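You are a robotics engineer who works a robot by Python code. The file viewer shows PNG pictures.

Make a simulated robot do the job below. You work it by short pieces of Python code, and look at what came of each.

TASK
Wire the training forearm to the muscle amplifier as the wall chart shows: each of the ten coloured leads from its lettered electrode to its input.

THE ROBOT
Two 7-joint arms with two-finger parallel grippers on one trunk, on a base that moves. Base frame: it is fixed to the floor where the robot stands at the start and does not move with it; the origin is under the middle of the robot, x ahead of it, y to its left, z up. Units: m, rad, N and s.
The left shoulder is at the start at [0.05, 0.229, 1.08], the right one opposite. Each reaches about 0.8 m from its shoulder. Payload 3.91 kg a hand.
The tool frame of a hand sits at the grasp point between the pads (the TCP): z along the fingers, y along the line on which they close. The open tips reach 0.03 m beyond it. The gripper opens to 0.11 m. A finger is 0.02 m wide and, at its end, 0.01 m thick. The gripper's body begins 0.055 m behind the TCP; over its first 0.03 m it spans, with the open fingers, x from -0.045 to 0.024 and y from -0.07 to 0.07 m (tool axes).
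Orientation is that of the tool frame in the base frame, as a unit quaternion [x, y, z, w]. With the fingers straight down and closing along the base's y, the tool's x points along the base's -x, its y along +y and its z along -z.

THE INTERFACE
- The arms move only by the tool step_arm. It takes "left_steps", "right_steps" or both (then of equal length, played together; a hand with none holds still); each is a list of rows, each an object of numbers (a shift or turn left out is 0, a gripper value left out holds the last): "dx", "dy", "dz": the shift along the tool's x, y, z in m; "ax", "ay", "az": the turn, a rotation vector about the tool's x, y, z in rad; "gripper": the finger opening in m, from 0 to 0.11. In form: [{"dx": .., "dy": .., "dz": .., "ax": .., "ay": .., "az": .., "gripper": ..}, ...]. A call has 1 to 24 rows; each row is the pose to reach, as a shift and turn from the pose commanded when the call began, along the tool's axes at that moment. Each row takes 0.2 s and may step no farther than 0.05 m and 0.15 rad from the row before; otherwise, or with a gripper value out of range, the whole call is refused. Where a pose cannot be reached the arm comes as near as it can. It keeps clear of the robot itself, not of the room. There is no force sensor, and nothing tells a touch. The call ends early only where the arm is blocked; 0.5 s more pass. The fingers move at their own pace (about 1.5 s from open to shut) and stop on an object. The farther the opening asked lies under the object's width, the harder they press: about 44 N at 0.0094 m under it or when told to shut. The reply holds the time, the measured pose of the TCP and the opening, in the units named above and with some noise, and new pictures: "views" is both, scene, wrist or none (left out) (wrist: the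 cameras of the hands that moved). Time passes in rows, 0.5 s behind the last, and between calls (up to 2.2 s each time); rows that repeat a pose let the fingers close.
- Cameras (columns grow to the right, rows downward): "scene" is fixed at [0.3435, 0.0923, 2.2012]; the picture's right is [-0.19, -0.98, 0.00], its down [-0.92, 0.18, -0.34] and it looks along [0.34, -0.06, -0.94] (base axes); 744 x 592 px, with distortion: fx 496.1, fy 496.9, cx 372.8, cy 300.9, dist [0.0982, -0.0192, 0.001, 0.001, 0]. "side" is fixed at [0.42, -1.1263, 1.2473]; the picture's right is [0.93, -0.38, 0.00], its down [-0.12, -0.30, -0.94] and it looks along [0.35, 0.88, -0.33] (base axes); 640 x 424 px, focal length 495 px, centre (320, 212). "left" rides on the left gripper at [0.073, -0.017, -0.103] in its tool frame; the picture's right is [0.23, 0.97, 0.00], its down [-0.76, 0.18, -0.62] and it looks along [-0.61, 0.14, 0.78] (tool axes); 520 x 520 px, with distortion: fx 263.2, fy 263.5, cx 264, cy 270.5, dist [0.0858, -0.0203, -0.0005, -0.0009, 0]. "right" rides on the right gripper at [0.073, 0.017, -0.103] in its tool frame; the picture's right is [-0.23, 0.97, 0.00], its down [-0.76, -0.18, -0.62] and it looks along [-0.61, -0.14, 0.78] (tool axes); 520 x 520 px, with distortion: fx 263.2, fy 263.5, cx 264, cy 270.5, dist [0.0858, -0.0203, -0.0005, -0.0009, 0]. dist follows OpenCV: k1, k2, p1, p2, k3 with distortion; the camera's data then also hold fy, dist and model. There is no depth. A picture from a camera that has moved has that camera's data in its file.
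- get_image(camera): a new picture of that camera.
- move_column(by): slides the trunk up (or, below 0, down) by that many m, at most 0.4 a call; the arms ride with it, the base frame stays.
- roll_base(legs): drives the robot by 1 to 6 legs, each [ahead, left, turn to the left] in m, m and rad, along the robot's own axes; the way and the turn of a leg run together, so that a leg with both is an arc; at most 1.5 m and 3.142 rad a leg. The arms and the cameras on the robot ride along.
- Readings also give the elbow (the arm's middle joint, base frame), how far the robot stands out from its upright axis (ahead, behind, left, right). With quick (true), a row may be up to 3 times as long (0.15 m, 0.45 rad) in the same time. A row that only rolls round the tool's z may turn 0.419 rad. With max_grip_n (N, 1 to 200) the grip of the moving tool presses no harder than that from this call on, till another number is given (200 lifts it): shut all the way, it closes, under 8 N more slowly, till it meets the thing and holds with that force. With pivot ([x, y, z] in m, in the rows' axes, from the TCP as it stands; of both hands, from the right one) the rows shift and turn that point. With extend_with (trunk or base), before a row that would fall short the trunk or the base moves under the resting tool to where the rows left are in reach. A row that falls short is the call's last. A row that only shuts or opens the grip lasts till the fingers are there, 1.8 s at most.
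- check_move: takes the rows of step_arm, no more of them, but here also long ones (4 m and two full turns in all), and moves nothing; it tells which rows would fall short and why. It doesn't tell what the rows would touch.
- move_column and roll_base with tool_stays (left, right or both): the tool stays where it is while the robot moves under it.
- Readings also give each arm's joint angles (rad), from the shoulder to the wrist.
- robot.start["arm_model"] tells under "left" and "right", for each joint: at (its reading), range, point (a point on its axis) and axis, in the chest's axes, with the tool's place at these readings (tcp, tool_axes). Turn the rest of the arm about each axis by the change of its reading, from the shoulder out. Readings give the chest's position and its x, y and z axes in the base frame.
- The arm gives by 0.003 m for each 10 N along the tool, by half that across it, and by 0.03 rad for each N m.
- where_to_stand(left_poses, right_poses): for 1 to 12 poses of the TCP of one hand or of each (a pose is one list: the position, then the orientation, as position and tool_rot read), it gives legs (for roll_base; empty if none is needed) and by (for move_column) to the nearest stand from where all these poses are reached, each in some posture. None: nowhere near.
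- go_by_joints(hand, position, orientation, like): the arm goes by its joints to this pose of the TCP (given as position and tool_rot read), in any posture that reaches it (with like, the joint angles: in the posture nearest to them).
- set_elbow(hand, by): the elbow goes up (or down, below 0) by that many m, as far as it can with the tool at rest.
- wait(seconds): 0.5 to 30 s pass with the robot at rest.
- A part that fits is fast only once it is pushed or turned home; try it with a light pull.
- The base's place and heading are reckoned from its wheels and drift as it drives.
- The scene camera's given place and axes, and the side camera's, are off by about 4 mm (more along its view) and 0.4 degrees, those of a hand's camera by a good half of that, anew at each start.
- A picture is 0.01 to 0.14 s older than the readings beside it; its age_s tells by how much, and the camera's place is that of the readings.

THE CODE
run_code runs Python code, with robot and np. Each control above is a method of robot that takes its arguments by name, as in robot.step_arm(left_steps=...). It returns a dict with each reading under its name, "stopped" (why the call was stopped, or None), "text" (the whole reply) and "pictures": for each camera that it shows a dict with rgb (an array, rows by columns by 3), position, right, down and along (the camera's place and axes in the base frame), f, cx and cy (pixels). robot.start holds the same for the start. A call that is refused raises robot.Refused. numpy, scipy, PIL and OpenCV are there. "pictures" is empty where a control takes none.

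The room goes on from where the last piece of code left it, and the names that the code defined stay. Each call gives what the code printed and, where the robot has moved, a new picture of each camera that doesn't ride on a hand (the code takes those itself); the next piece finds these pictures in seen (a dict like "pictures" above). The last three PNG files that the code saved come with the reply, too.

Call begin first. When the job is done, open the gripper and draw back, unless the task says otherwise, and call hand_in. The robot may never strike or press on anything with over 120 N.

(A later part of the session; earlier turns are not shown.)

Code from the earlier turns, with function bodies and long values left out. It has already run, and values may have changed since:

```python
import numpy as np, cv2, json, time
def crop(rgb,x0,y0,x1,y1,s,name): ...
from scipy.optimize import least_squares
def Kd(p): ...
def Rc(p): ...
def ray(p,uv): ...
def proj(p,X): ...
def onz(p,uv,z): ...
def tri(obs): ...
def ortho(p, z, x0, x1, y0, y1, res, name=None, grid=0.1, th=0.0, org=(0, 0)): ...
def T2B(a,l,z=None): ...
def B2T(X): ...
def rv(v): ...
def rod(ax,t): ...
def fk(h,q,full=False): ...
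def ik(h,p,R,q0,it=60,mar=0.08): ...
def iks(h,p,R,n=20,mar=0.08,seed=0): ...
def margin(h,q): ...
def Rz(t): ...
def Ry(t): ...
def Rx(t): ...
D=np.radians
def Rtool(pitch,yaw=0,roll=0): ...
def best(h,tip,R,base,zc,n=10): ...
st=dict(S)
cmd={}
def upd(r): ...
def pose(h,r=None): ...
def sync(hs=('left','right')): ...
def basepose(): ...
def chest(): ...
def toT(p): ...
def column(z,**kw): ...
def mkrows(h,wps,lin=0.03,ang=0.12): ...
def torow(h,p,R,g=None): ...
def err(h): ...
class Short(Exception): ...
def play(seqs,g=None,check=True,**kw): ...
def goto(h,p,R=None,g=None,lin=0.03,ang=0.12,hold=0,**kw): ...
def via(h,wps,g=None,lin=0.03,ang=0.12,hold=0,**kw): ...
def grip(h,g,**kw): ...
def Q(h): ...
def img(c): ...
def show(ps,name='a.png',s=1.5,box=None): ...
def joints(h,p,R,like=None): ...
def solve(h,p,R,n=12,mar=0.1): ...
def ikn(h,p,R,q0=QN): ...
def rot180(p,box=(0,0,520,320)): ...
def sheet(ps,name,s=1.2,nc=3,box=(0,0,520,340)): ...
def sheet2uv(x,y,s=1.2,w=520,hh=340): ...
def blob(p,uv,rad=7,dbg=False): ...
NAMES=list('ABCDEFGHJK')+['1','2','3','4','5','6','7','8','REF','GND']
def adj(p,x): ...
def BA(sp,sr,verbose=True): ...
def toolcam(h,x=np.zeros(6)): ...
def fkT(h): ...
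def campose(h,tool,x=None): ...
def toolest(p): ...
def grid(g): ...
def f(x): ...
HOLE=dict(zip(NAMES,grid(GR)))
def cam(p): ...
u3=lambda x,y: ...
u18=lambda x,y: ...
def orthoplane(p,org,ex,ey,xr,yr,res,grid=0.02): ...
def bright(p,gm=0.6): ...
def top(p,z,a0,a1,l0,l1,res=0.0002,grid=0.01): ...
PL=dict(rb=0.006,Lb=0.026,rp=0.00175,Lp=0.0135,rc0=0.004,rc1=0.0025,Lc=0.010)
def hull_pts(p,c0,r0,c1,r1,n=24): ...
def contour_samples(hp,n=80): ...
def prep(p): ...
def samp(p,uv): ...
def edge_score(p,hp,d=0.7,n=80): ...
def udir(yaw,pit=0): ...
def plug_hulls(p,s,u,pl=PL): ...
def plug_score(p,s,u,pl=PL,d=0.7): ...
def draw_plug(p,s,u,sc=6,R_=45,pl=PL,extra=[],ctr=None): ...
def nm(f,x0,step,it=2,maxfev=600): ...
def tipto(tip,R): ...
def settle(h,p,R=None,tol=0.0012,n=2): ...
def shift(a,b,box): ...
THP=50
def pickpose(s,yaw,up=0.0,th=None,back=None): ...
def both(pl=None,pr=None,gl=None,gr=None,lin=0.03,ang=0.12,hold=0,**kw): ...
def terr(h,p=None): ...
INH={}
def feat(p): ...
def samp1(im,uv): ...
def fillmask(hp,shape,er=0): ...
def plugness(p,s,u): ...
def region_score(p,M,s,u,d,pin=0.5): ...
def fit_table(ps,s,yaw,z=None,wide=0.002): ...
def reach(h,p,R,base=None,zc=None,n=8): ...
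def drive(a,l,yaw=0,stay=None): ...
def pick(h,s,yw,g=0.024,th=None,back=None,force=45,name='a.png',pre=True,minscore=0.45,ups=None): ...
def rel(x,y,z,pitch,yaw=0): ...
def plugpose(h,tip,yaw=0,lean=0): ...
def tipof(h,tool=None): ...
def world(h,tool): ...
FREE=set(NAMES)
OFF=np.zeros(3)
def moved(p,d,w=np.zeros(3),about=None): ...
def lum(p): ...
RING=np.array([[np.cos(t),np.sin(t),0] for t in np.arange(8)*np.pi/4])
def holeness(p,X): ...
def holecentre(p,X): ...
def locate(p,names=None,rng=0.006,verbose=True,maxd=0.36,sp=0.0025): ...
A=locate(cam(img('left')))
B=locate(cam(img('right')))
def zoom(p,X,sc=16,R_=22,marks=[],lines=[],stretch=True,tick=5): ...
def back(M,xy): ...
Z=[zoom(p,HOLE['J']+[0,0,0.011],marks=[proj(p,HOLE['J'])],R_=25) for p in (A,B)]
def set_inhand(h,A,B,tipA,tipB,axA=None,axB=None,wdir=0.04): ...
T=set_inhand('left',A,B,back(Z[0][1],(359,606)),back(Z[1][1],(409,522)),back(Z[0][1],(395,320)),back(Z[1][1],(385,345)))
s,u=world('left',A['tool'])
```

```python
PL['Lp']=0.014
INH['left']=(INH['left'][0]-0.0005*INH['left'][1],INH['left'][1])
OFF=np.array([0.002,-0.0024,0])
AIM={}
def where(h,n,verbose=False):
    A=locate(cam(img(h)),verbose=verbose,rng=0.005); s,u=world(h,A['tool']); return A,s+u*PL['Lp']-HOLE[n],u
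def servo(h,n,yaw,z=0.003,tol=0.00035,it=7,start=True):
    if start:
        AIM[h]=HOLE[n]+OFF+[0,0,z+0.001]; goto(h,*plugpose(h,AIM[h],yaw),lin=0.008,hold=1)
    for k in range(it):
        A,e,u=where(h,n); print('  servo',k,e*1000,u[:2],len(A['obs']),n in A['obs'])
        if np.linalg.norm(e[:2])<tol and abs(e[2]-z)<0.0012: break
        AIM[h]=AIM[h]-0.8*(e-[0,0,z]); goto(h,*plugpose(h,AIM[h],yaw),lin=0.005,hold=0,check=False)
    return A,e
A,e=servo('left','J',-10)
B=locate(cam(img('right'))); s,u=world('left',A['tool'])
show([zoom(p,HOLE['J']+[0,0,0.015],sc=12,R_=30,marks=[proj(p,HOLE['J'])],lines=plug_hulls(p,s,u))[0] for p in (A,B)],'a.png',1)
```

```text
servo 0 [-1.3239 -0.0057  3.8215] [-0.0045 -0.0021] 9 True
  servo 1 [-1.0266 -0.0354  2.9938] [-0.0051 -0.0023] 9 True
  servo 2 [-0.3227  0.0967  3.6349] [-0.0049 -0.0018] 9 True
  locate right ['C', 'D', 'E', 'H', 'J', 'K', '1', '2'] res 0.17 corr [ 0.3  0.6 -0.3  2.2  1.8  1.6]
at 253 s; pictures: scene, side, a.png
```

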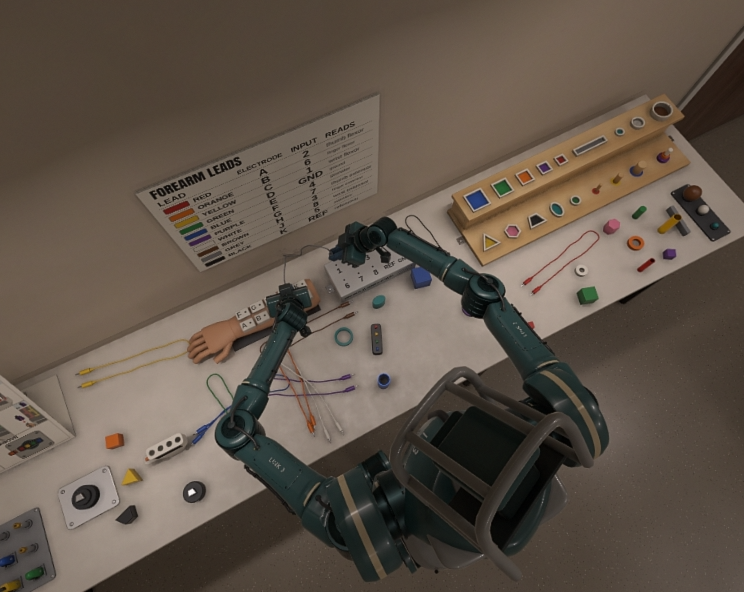

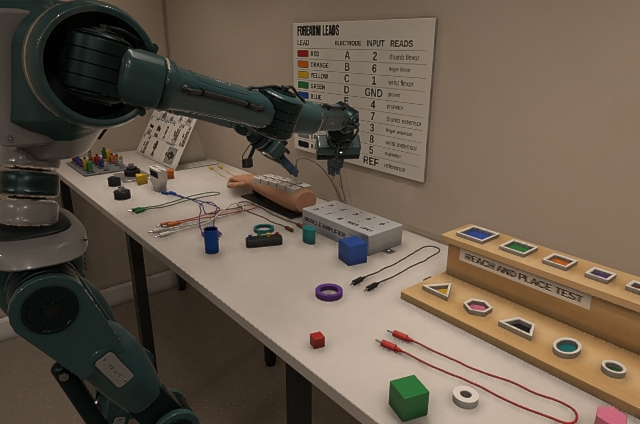

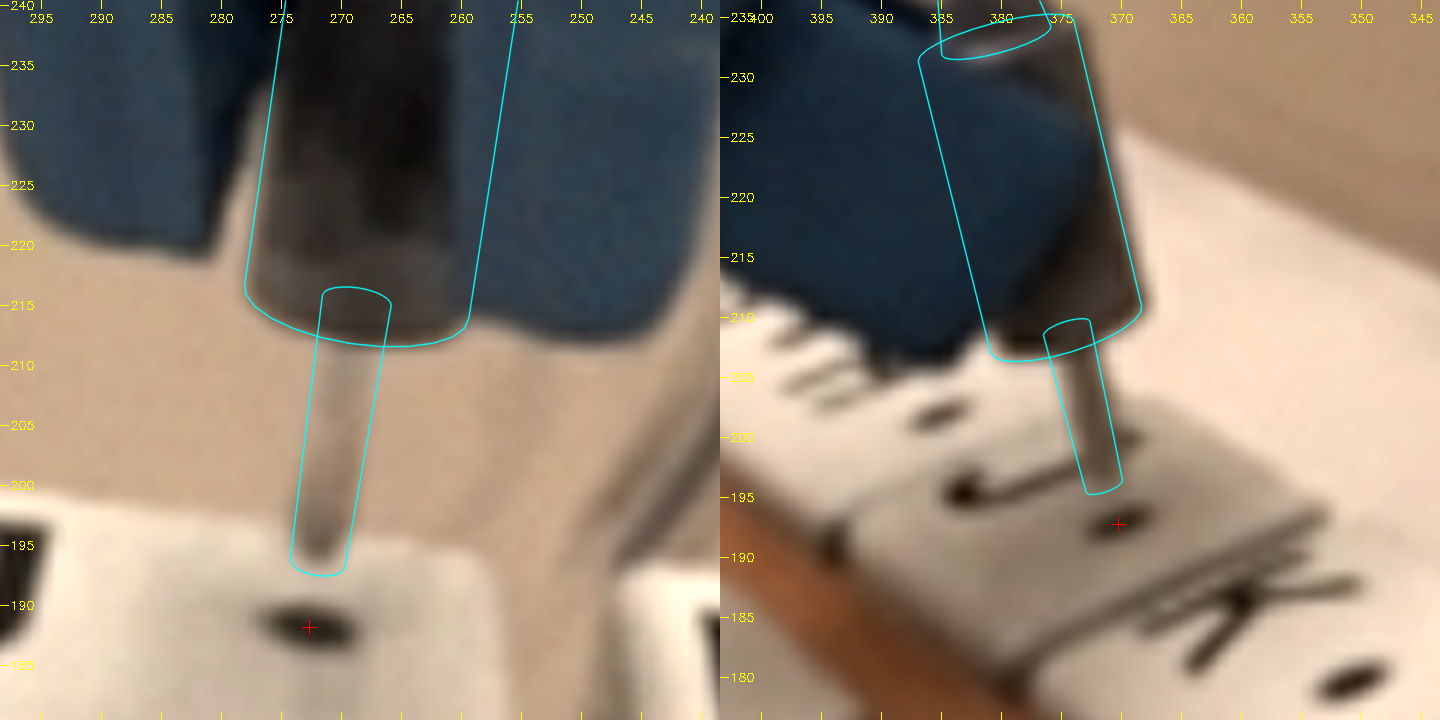

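```python
def lower(h,n,yaw,steps,maxlag=0.003,lag0=None,stop_at=None):
    ims=[]; FREE.discard(n)
    A,e,u=where(h,n); 
    if lag0 is None: LAG[h]=e+HOLE[n]-AIM[h]
    for dz in steps:
        AIM[h]=AIM[h]-[0,0,dz]; goto(h,*plugpose(h,AIM[h],yaw),lin=0.002,check=False)
        A,e,u=where(h,n); lag=e+HOLE[n]-AIM[h]-LAG[h]; print('  tip',e*1000,'lag',lag*1000,'w',st[h+'_width'],len(A['obs']))
        s,u=world(h,A['tool']); ims.append(zoom(A,s-u*0.008,sc=4,R_=40,marks=[proj(A,HOLE[n])],lines=plug_hulls(A,s,u)[:2],tick=1000)[0])
        if lag[2]>maxlag: break
    return ims,e,lag
LAG={}
ims,e,lag=lower('left','J',-10,[0.002]*5); show(ims,'a.png',1.1)
```

```text
tip [0.9185 0.6029 0.7217] lag [ 1.2478  0.5178 -0.9098] w 0.0098 8
  tip [-0.0076  0.4867 -0.5107] lag [ 0.3217  0.4016 -0.1423] w 0.0098 8
  tip [-0.2271 -0.2231 -2.5731] lag [ 0.1022 -0.3082 -0.2046] w 0.0098 8
  tip [-0.2072 -0.1849 -3.5713] lag [ 0.1221 -0.27    0.7972] w 0.0098 8
  tip [-0.2055 -0.1819 -6.6946] lag [ 0.1238 -0.267  -0.3261] w 0.0098 8
at 256 s; pictures: scene, side, a.png
```

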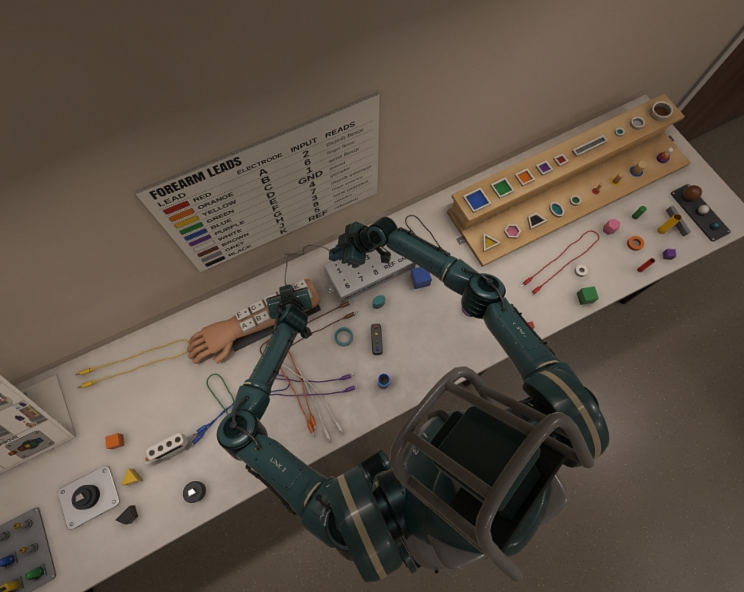

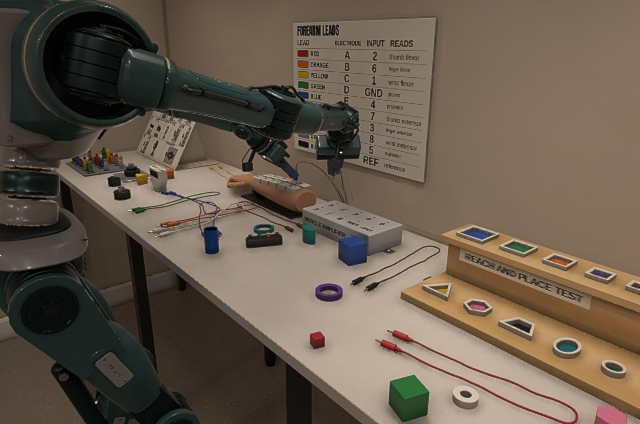

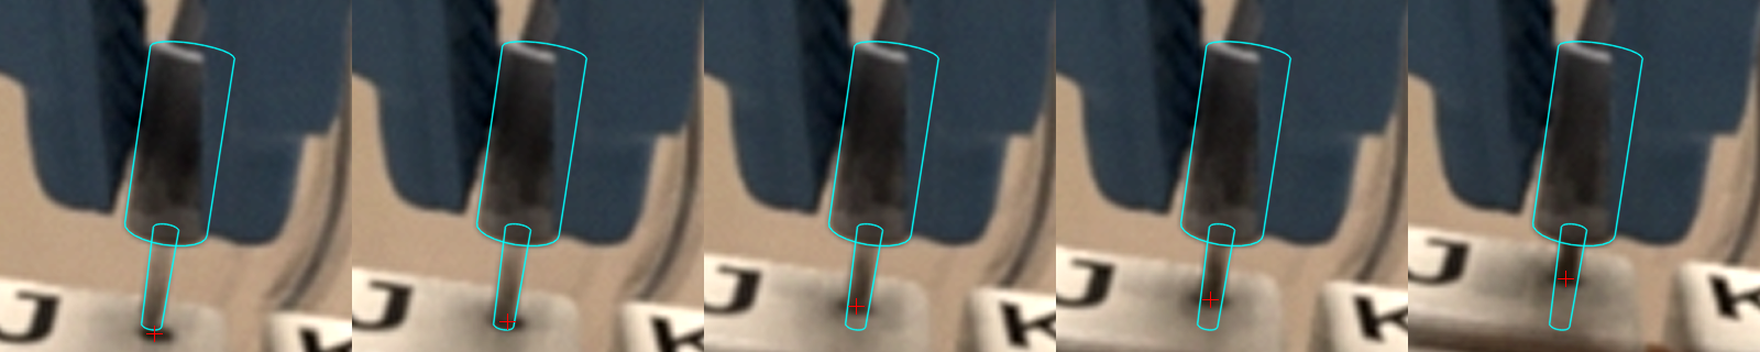

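```python
ims,e,lag=lower('left','J',-10,[0.002,0.002,0.0015,0.0015,0.0015,0.0015,0.0015,0.001],maxlag=0.0042,lag0=True); show(ims,'a.png',0.7)
A,e,u=where('left','J');B=locate(cam(img('right'))); s,u=world('left',A['tool'])
show([zoom(p,HOLE['J']+[0,0,0.012],sc=12,R_=30,marks=[proj(p,HOLE['J'])],lines=plug_hulls(p,s,u)[:1])[0] for p in (A,B)],'b.png',1)
```

```text
tip [-0.2252 -0.2052 -7.681 ] lag [ 0.1041 -0.2902  0.6875] w 0.0098 8
  tip [-0.1965 -0.2124 -8.304 ] lag [ 0.1328 -0.2975  2.0645] w 0.0098 8
  tip [-0.1898 -0.2046 -8.8684] lag [ 0.1396 -0.2897  3.0001] w 0.0098 8
  tip [-0.1439 -0.2077 -9.258 ] lag [ 0.1854 -0.2928  4.1104] w 0.0098 8
  tip [-0.1522 -0.2076 -9.8779] lag [ 0.1771 -0.2927  4.9906] w 0.0098 8
  locate right ['C', 'D', 'E', 'K', '1', '2'] res 0.25 corr [ 0.2 -0.  -0.2  0.5  0.8  1. ]
at 258 s; pictures: scene, side, a.png, b.png
```

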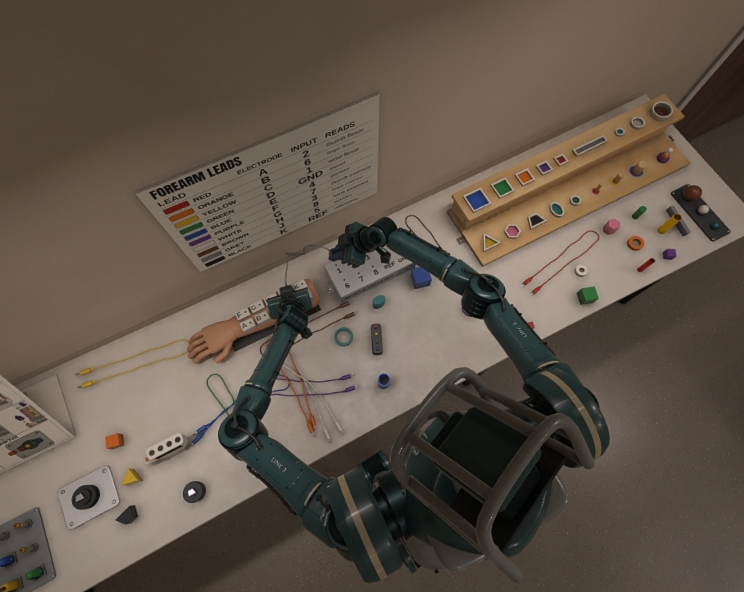

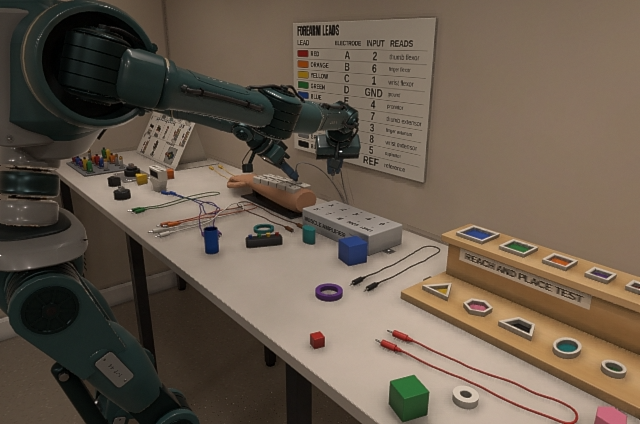

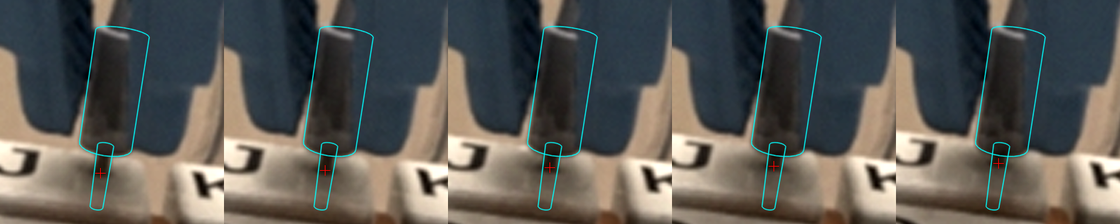

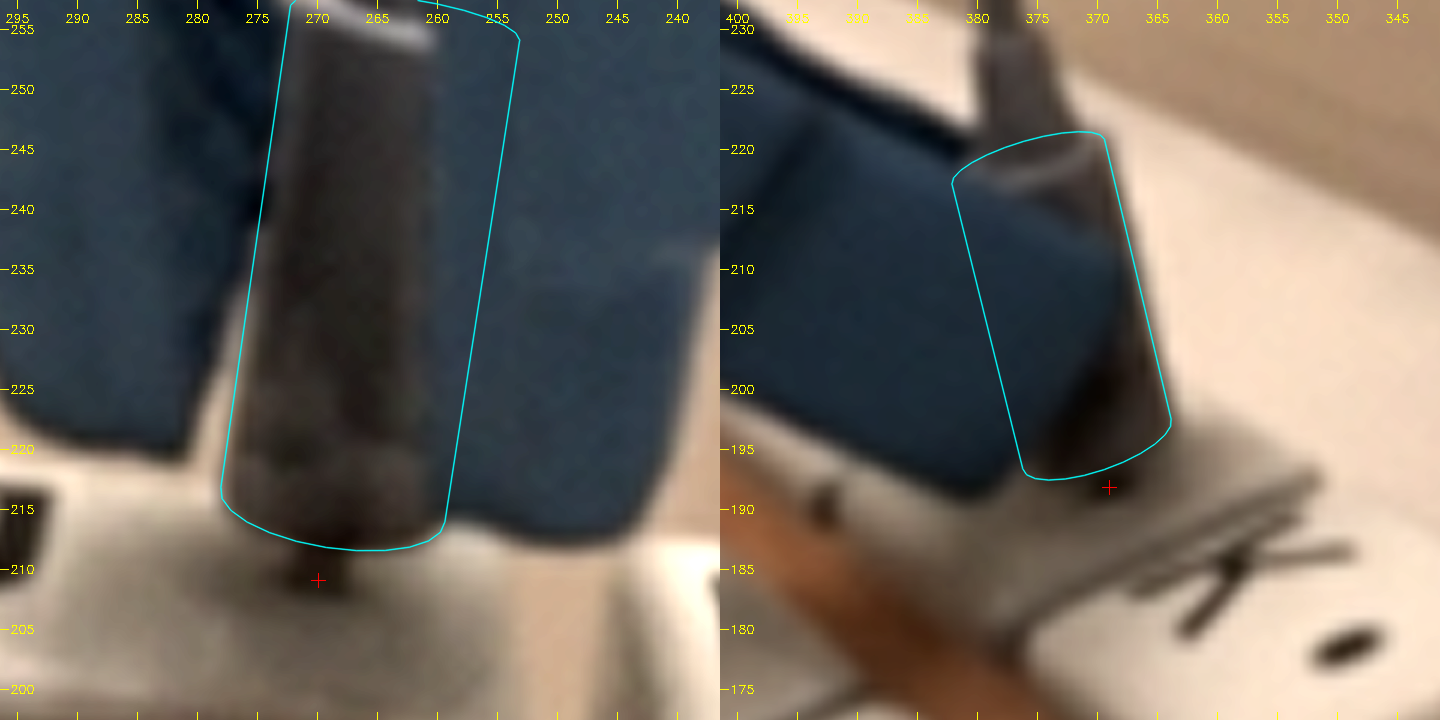

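```python
ims,e,lag=lower('left','J',-10,[0.001]*9,maxlag=0.0075,lag0=True); show(ims,'a.png',0.7)
A,e,u=where('left','J');B=locate(cam(img('right'))); s,u=world('left',A['tool'])
show([zoom(p,HOLE['J']+[0,0,0.012],sc=12,R_=30,marks=[proj(p,HOLE['J'])],lines=plug_hulls(p,s,u)[:1])[0] for p in (A,B)],'b.png',1)
```

```text
tip [ -0.1538  -0.2288 -10.2488] lag [ 0.1755 -0.3139  5.6196] w 0.0098 8
  tip [ -0.1415  -0.2181 -13.4276] lag [ 0.1878 -0.3032  3.4408] w 0.0098 8
  tip [ -0.1087  -0.2166 -13.7196] lag [ 0.2206 -0.3017  4.1489] w 0.0098 8
  tip [ -0.0024  -0.1722 -14.3218] lag [ 0.3269 -0.2572  4.5466] w 0.0098 7
  tip [ -0.0006  -0.189  -14.3186] lag [ 0.3287 -0.2741  5.5499] w 0.0098 7
  tip [ -0.033   -0.2173 -14.3118] lag [ 0.2963 -0.3024  6.5567] w 0.0098 8
  tip [ -0.0194  -0.2178 -14.3118] lag [ 0.3099 -0.3029  7.5566] w 0.0098 8
  locate right ['C', 'D', 'E', 'K', '1', '2'] res 0.27 corr [ 0.1 -0.   0.1 -0.3  0.2  3.1]
at 260 s; pictures: scene, side, a.png, b.png
```

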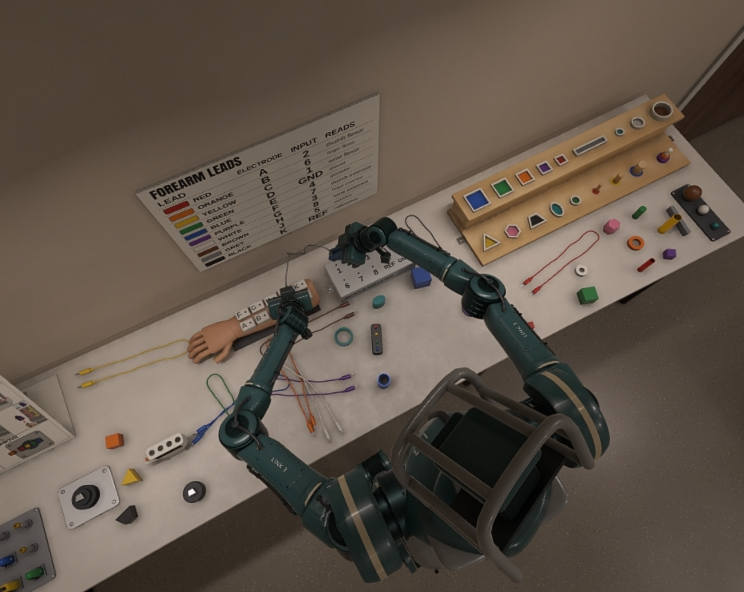

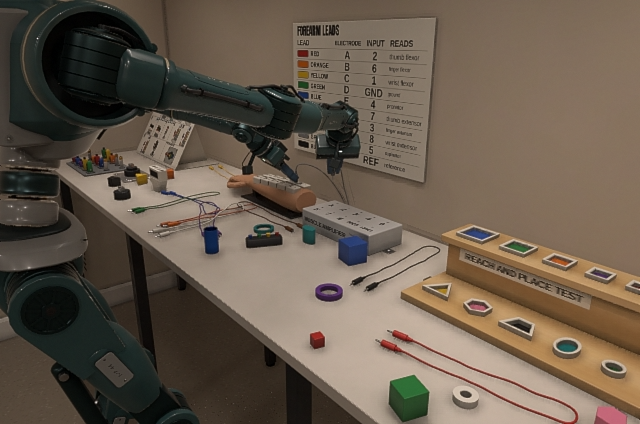

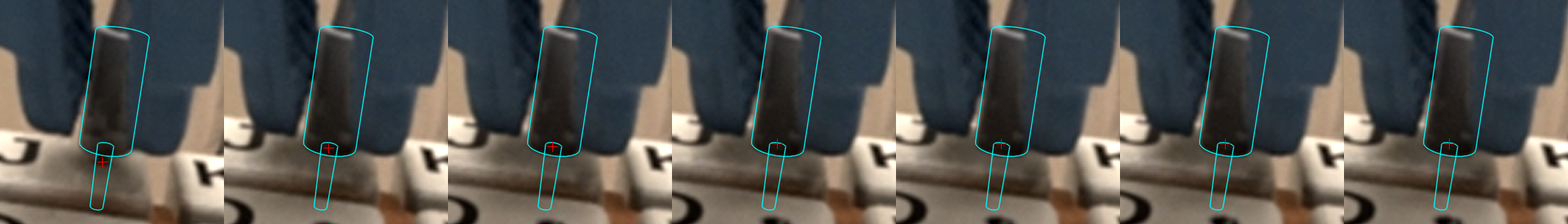

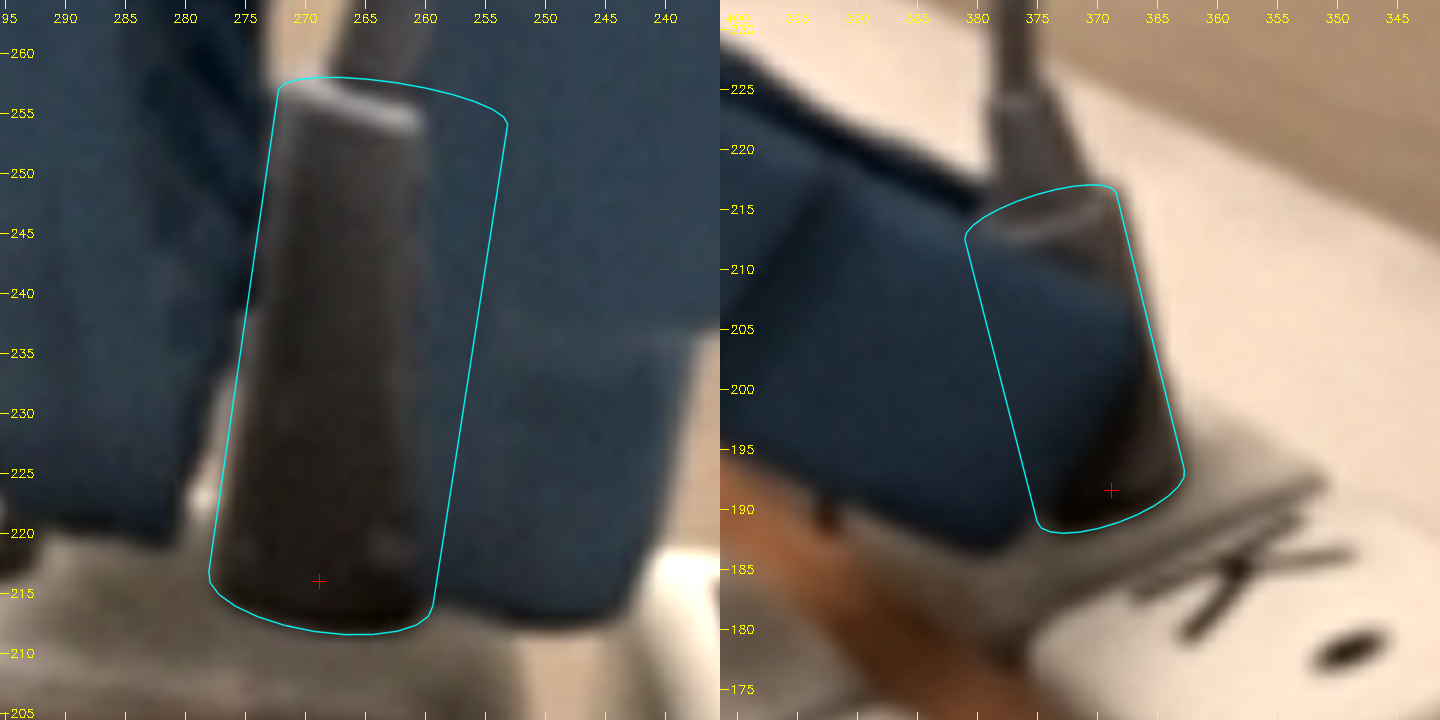

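```python
def tug_release(h,n,yaw,lag,pull=0.002,g=0.022,back=0.05):
    AIM[h]=AIM[h]+[0,0,lag[2]+pull]; goto(h,*plugpose(h,AIM[h],yaw),lin=0.003,check=False)
    A,e,u=where(h,n); print('  pulled: tip',e*1000,'lag',(e+HOLE[n]-AIM[h]-LAG[h])*1000)
    if e[2]>-0.013: raise Short('came out')
    AIM[h]=AIM[h]-[0,0,pull+0.0005]; goto(h,*plugpose(h,AIM[h],yaw),lin=0.003,check=False)
    grip(h,g); p,R=cmd[h]
    via(h,[(p-0.02*R[:,2],R),(p-back*R[:,2]+[0,0,0.01],R)],lin=0.012)
tug_release('left','J',-10,lag)
A=cam(img('left'));B=cam(img('right'))
show([rot180(A),rot180(B)],'a.png',1.7)
```

```text
pulled: tip [ -0.0392  -0.1686 -14.3345] lag [ 0.2901 -0.2536 -2.0227]
at 264 s; pictures: scene, side, a.png
```

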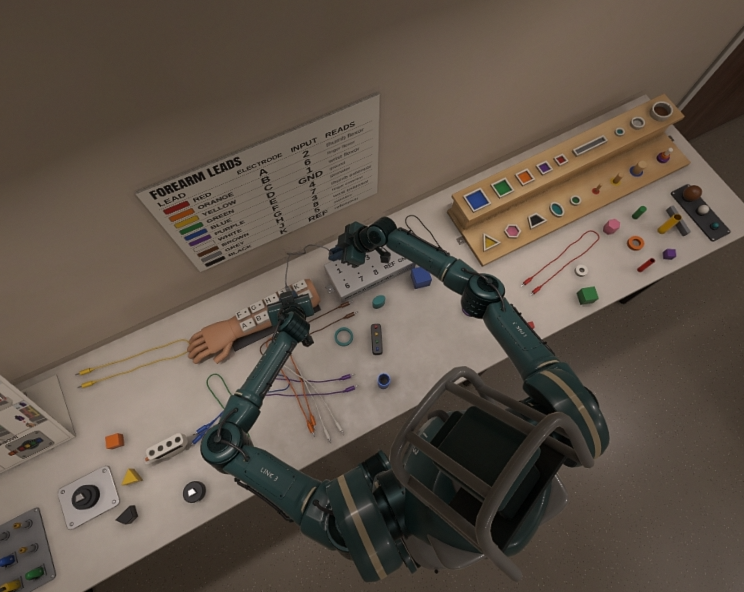

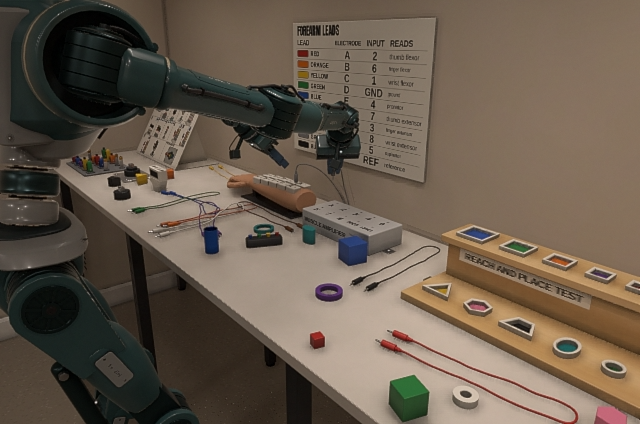

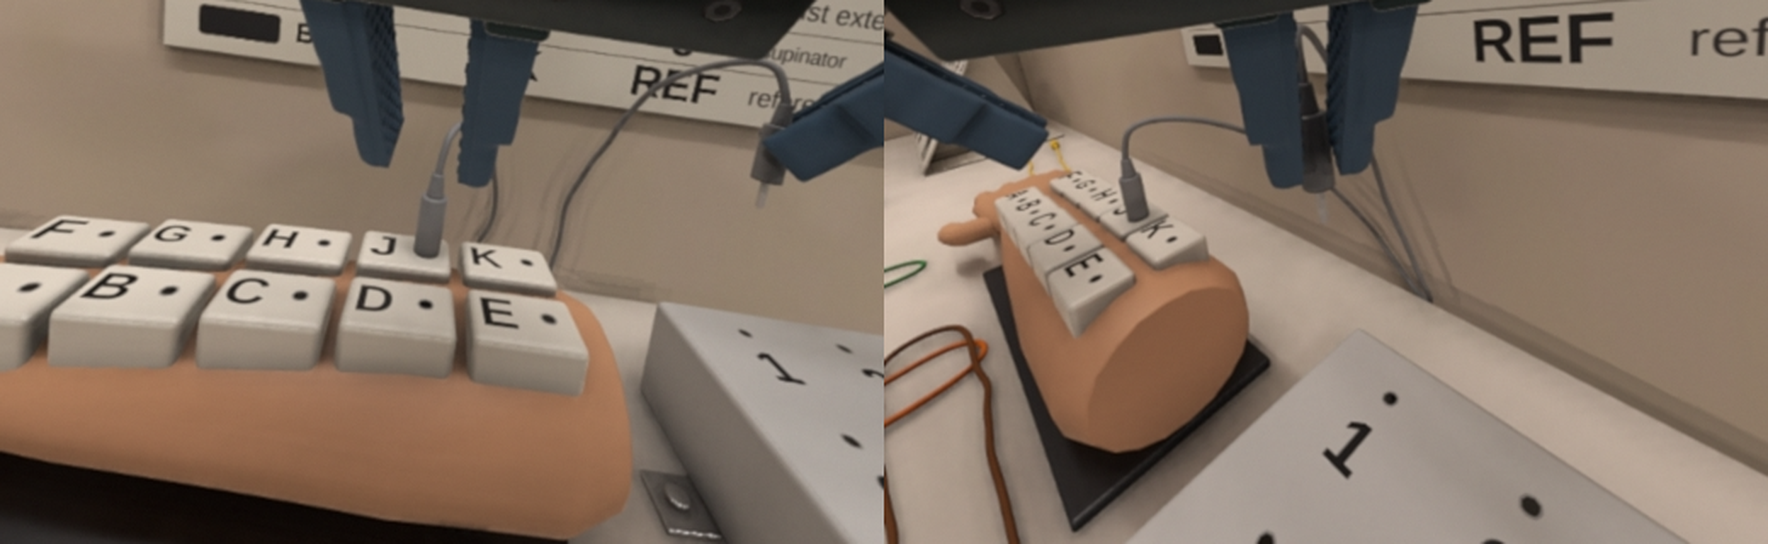

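```python
OTHER={'left':'right','right':'left'}
def finger_hit(C,X,tool,w,infl=0.0008):
    "is the way from C to X (n,3) cut by a finger of the hand with pose tool"
    pt,Rt=tool; c=Rt.T@(C-pt); x=(X-pt)@Rt; d=x-c; hit=np.zeros(len(x),bool)
    for sg in(1,-1):
        for lo,hi in(([-0.0105,w/2+0.0006,-0.05],[0.0105,w/2+0.0105,0.0295]),([-0.012,w/2+0.0006,-0.06],[0.012,w/2+0.016,0.002])):
            lo=np.array(lo)-[infl,0,0];hi=np.array(hi)+infl
            if sg<0: lo[1],hi[1]=-hi[1],-lo[1]
            with np.errstate(all='ignore'): t0=(lo-c)/d;t1=(hi-c)/d
            tn=np.minimum(t0,t1).max(1); tf=np.maximum(t0,t1).min(1); hit|=(tn<tf)&(tn<1)&(tf>0)
    return hit
def plug_edges(p,s,u):
    "3D edge points, outward normals, kind (0 body, 1 pin)"
    v=s-p['position']; e=np.cross(u,v); e/=np.linalg.norm(e); f=np.cross(e,u)   # f: away from the camera
    f*=np.sign(f@v); X=[];N=[];K=[]
    for sg in(1,-1):
        for t in np.linspace(0.0012,PL['Lb']-0.0012,10): X.append(s-u*t+sg*e*PL['rb']);N.append(sg*e);K.append(0)
        for t in np.linspace(0.0045,PL['Lp']-0.002,7): X.append(s+u*t+sg*e*0.00165);N.append(sg*e);K.append(1)
    sf=-1 if u@v>0 else 1
    for a in(-1.1,-0.85,-0.6,0.6,0.85,1.1):
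        r=np.sin(a)*e+sf*np.cos(a)*f; X.append(s+r*(PL['rb']-0.0001));N.append(u);K.append(2)
    for a in(-0.0003,0.0003): X.append(s+u*(PL['Lp']-0.0002)+e*a);N.append(u);K.append(3)
    for a in(-0.9,-0.6,-0.3,0,0.3,0.6,0.9):
        r=np.sin(a)*e+sf*np.cos(a)*f; X.append(s-u*PL['Lb']+r*(PL['rb']-0.0001));N.append(u);K.append(4)
    return np.array(X),np.array(N),np.array(K)
def edge_fit_score(p,s,u,vis,d):
    X,N,K=plug_edges(p,s,u); a=proj(p,X); n=proj(p,X+N*0.0005)-a; n/=np.linalg.norm(n,axis=1)[:,None]
    vi=samp(p,a-d*n); vo=samp(p,a+d*n); g=np.sqrt(np.linalg.norm(vi-vo,axis=1)+2)
    return (g*vis*np.array([1,1.3,1.2,1.5,0.6])[K]).sum()
def fit_inhand(h,A,B=None,rng=0.004,name='a.png',save=True):
    pt,Rt=A['tool']; s0,u0=INH[h]; th0=np.arctan2(u0[0],u0[2]); ps=[A]+([B] if B else [])
    def un(x): 
        u=np.array([np.sin(x[3]),x[4],np.cos(x[3])]); u/=np.linalg.norm(u); return x[:3]-u*0.005,u
    x0=np.r_[s0+u0*0.005,th0,0]; x0[1]=0.0002*0+x0[1]
    def W(x): s,u=un(x); return pt+Rt@s,Rt@u
    def visib(x): return [~finger_hit(p['position'],plug_edges(p,*W(x))[0],A['tool'],0.0105) for p in ps]
    vis=visib(x0)
    def f(x,d): 
        s,u=W(x); return -sum(edge_fit_score(p,s,u,v,d) for p,v in zip(ps,vis))+0.5*(x[4]/0.015)**2+0.5*((x[3]-D(90-THP))/0.04)**2+0.5*(x[1]/0.0007)**2
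    g=np.arange(-rng,rng+1e-6,0.001)
    c=sorted([x0+[i,0,j,0,0] for i in g for j in g],key=lambda x:f(x,1.2)); res=[]
    for x in c[:3]:
        x,_=nm(lambda x:f(x,1.2),x,[.0005,.0004,.0005,.02,.008],it=1); res.append((x,f(x,0.7)))
    x=min(res,key=lambda r:r[1])[0]; vis=visib(x)
    x,fv=nm(lambda x:f(x,0.7),x,[.0003,.0003,.0003,.015,.005],it=2)
    s,u=un(x); print('  in hand',s*1000,'angle %.1f %.1f'%(np.degrees(x[3]),np.degrees(x[4])),'tip change',(s+u*PL['Lp']-s0-u0*PL['Lp'])*1000,'score %.0f'%-fv)
    if save: INH[h]=(s,u)
    s,u=W(x); ims=[]
    for p in ps:
        k=np.linalg.norm(s-p['position']); R_=int(round(0.026*263/k*1.1)); sc=max(4,int(350/R_))
        im=zoom(p,s-u*0.004,sc=sc,R_=R_,lines=plug_hulls(p,s,u)[:2],marks=[proj(p,HOLE[n]) for n in p.get('obs',{})])[0]; ims.append(cv2.resize(im,(700,700),interpolation=cv2.INTER_AREA))
    show(ims,name,1)
    return s,u
goto('left',(0.86,-0.08,0.95),Rtool(40,-30),g=0.11)
goto('right',*plugpose('right',(0.96,-0.33,0.87),20),lin=0.015)
goto('right',*plugpose('right',HOLE['5']+OFF+[0,0,0.009],10),lin=0.012)
goto('left',(0.93,-0.27,0.90),Rtool(35,-65),hold=2); print(Q('left'),Q('right'))
A=locate(cam(img('right')));B=locate(cam(img('left')))
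show([rot180(B),rot180(A)],'b.png',1.7)
s,u=fit_inhand('right',A,B); print((s+u*PL['Lp']-HOLE['5'])*1000,u)
```

```text
left hand would fall short: row 7, 8, 9 (row 7: the arm is stretched; short by 0.022 m and 0.07 rad; the last pose is in reach with the trunk moved by -0.15 m; with extend_with the robot looks for a place from which the rows are in reach)
Traceback (most recent call last):
  File "code52", line 58, in <module>
    goto('left',(0.93,-0.27,0.90),Rtool(35,-65),hold=2); print(Q('left'),Q('right'))
    ~~~~^^^^^^^^^^^^^^^^^^^^^^^^^^^^^^^^^^^^^^^^^^^^^^^
  File "code8", line 39, in goto
    return play({h:s},{h:g},**kw)
  File "code8", line 30, in play
    if 'every row is in reach' not in c['text']: print(c['text']); raise Short(c['text'])
                                                                   ^^^^^^^^^^^^^^^^^^^^^^
Short: left hand would fall short: row 7, 8, 9 (row 7: the arm is stretched; short by 0.022 m and 0.07 rad; the last pose is in reach with the trunk moved by -0.15 m; with extend_with the robot looks for a place from which the rows are in reach)
at 269 s; pictures: scene, side
```

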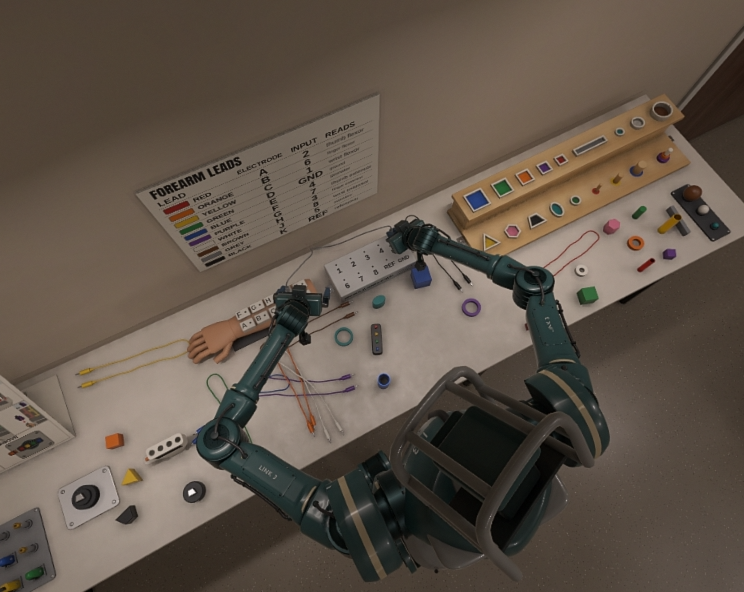

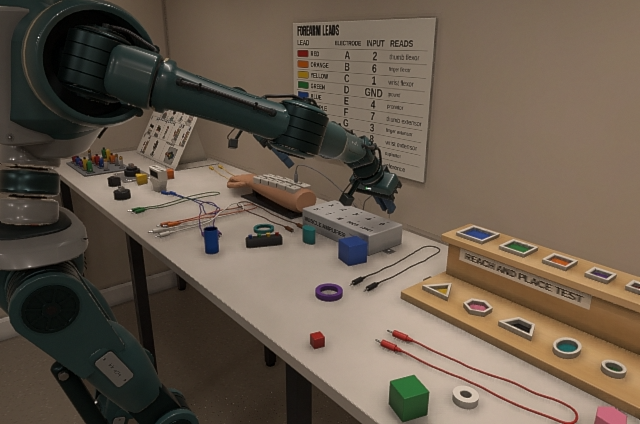

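```python
goto('left',(0.88,-0.27,0.89),Rtool(38,-58),hold=2); print(Q('left'),Q('right'))
A=locate(cam(img('right')));B=locate(cam(img('left')))
show([rot180(B),rot180(A)],'b.png',1.7)
s,u=fit_inhand('right',A,B); print((s+u*PL['Lp']-HOLE['5'])*1000,u)
```

```text
[ 1.227  0.047 -1.531  0.813  1.501 -0.709 -0.314] [ 1.203  0.487 -1.548  1.002  0.995 -0.635  0.579]
  locate right ['3', '4', '5', 'REF', 'GND'] res 0.08 corr [ 1.1 -0.1  0.2  0.7 -1.3  3.5]
  locate left ['1', '2', '3', '4', '5', '6', '7', '8', 'REF', 'GND'] res 0.15 corr [-0.6  0.8 -0.1  1.4 -2.3  6.1]
  in hand [ 5.5385 -0.053  39.8759] angle 41.2 0.3 tip change [-0.5039  0.0287  2.183 ] score 377
[6.1991 1.8132 7.4872] [-0.0183  0.0052 -0.9998]
at 272 s; pictures: scene, side, b.png, a.png
```

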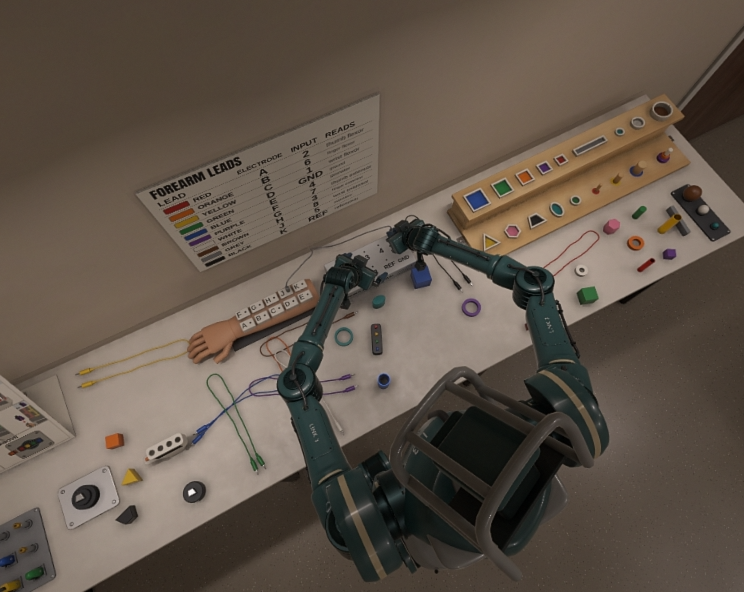

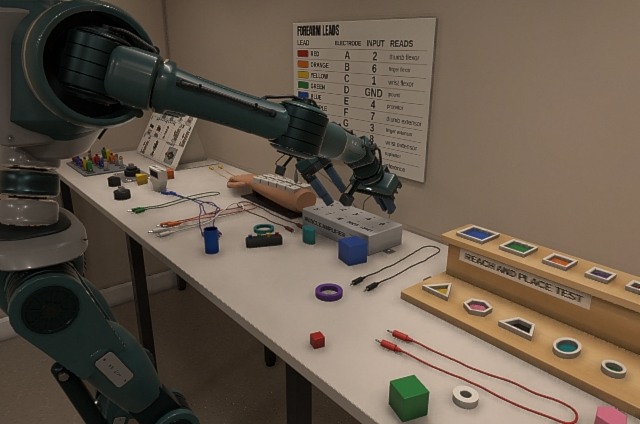

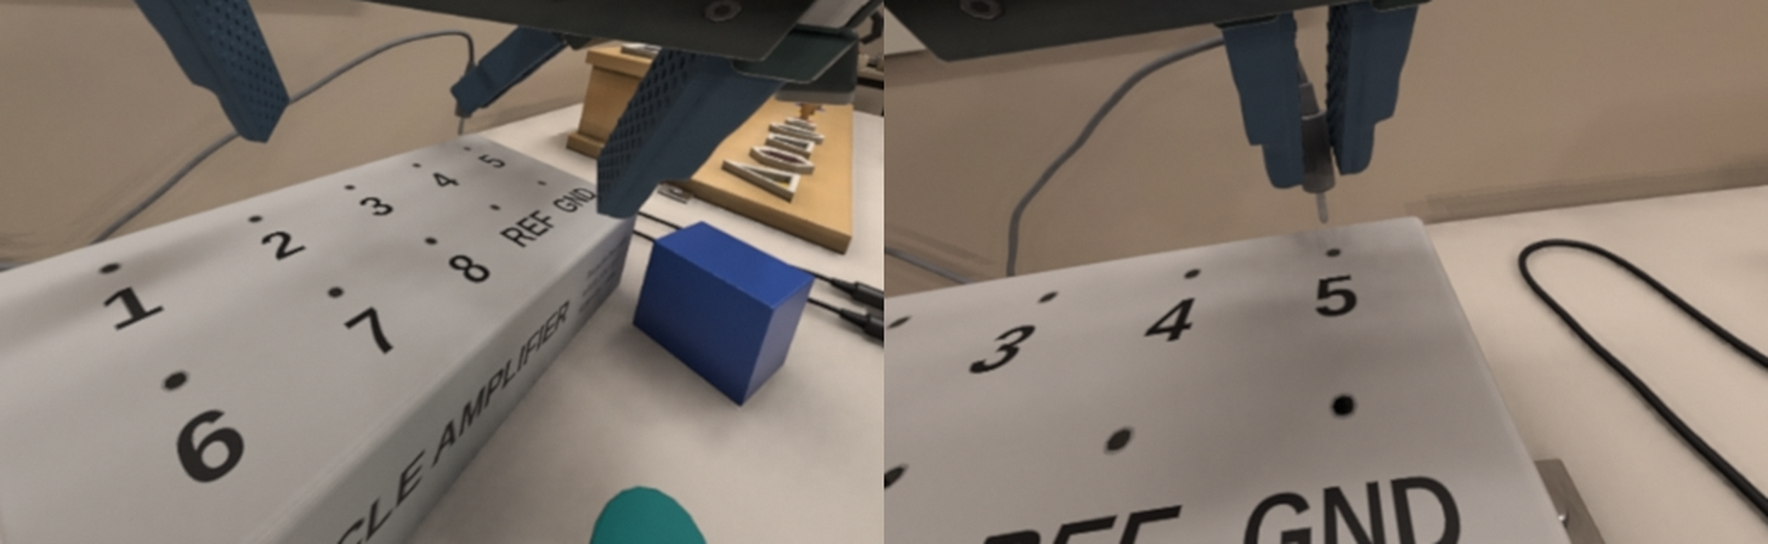

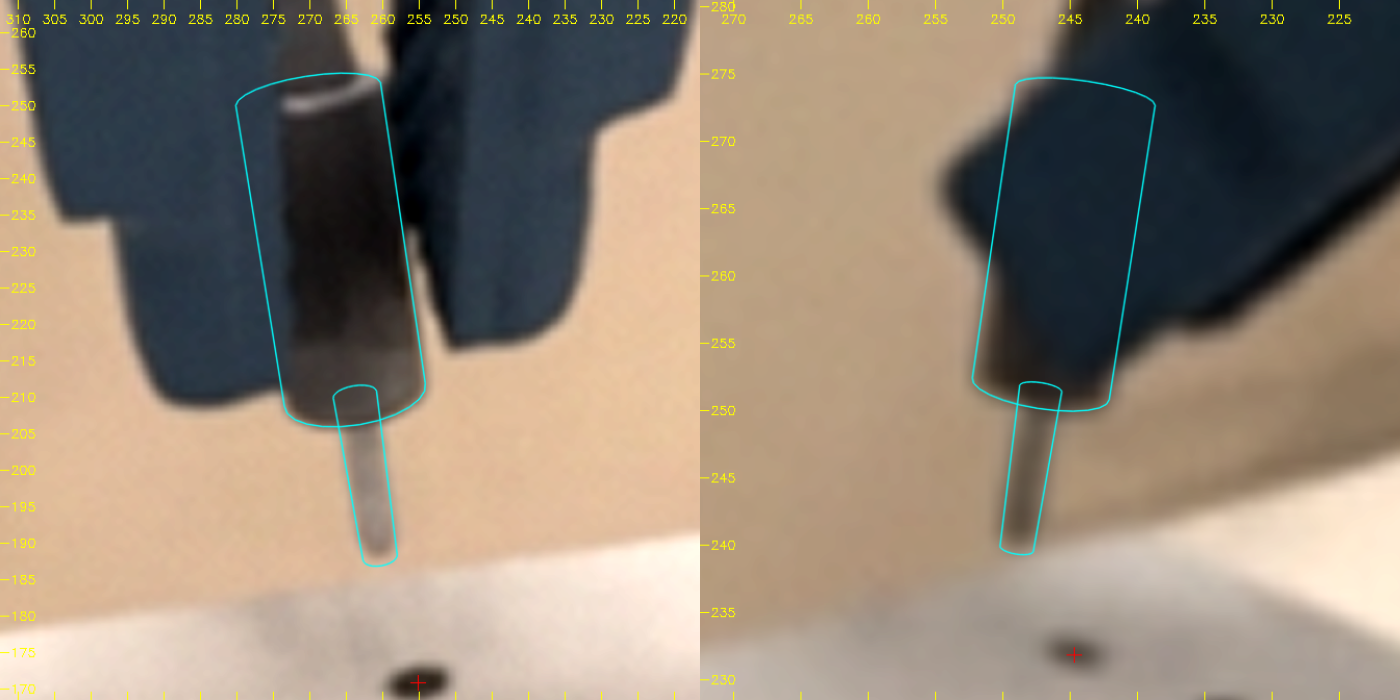

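```python
def insert(h,n,yaw,release=True,g=0.022,back=0.05,name='a.png',start=True):
    A,e=servo(h,n,yaw,start=start)
    if np.linalg.norm(e[:2])>0.0007: raise Short('servo did not settle')
    ims,e,lag=lower(h,n,yaw,[0.002]*4,maxlag=0.0028)
    if e[2]>-0.0025:
        AIM[h]=AIM[h]+[0,0,lag[2]+0.004]; goto(h,*plugpose(h,AIM[h],yaw),lin=0.003,check=False); FREE.add(n); show(ims,name,1); raise Short('did not enter')
    AIM[h][:2]+=lag[:2]*0.7; LAG[h][:2]+=0   # ease the sideways load
    im2,e,lag=lower(h,n,yaw,[0.003,0.003,0.002],maxlag=0.006,lag0=True); ims=ims[1::2]+im2[-1:]
    for k in range(12):
        z0=e[2]; im2,e,lag=lower(h,n,yaw,[0.0015],lag0=True)
        if e[2]<-0.0134 and z0-e[2]<0.0003 and lag[2]>0.0045: break
        if lag[2]>0.0095: break
    ims+=im2
    if e[2]>-0.0134 or e[2]<-0.0155:
        AIM[h]=AIM[h]+[0,0,lag[2]-0.002]; goto(h,*plugpose(h,AIM[h],yaw),lin=0.003,check=False); show(ims,name,1); raise Short('not home')
    if release:
        tug_release(h,n,yaw,lag,g=g,back=back)
        A=locate(cam(img(h)),verbose=False); s=HOLE[n]; u=np.array([0,0,-1.])
        ims.append(zoom(A,s-u*0.008,sc=5,R_=32,lines=plug_hulls(A,s,u)[:1],tick=1000)[0])
    show(ims,name,1.1)
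insert('right','5',10)
```

```text
servo 0 [2.6853 0.8381 4.0255] [0.0011 0.0047] 5 True
  servo 1 [0.6763 0.4943 3.3368] [0.0002 0.0047] 6 True
  servo 2 [ 0.533  -0.2469  2.9679] [0.0001 0.0044] 5 True
  servo 3 [-0.6338 -0.9275  2.8514] [0.0001 0.0036] 6 True
  servo 4 [ 0.1978 -0.159   3.    ] [0.0007 0.0039] 6 True
  tip [-0.2858  0.9136  1.4562] lag [-0.454   1.0888  0.4546] w 0.0105 5
  tip [-0.308   0.4359 -1.096 ] lag [-0.4761  0.6111 -0.0976] w 0.0105 5
  tip [-0.2994 -0.0319 -2.6759] lag [-0.4676  0.1434  0.3225] w 0.0105 4
  tip [-0.3458 -0.0559 -3.86  ] lag [-0.5139  0.1194  1.1383] w 0.0105 4
  tip [-0.3286 -0.0716 -5.191 ] lag [-0.137   0.0201  2.8074] w 0.0105 4
  tip [-0.4016 -0.079  -8.497 ] lag [-0.21    0.0127  2.5014] w 0.0105 4
  tip [-0.3539 -0.0438 -8.586 ] lag [-0.1623  0.0479  4.4123] w 0.0105 4
  tip [-0.2733  0.0073 -9.7301] lag [-0.0817  0.099   4.7683] w 0.0105 4
  tip [ -0.2586   0.001  -10.0334] lag [-0.067   0.0927  5.965 ] w 0.0105 4
  tip [ -0.3877  -0.0868 -12.5515] lag [-0.1962  0.0049  4.9468] w 0.0105 4
  tip [ -0.3417  -0.0943 -13.4915] lag [-0.1501 -0.0026  5.5069] w 0.0105 4
  tip [ -0.2887  -0.0465 -14.2272] lag [-0.0972  0.0452  6.2712] w 0.0105 4
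  tip [ -0.2685  -0.0405 -14.2207] lag [-0.0769  0.0512  7.7776] w 0.0105 4
  pulled: tip [ -0.4462  -0.1184 -14.2016] lag [-0.2546 -0.0267 -1.9808]
at 285 s; pictures: scene, side, a.png
```

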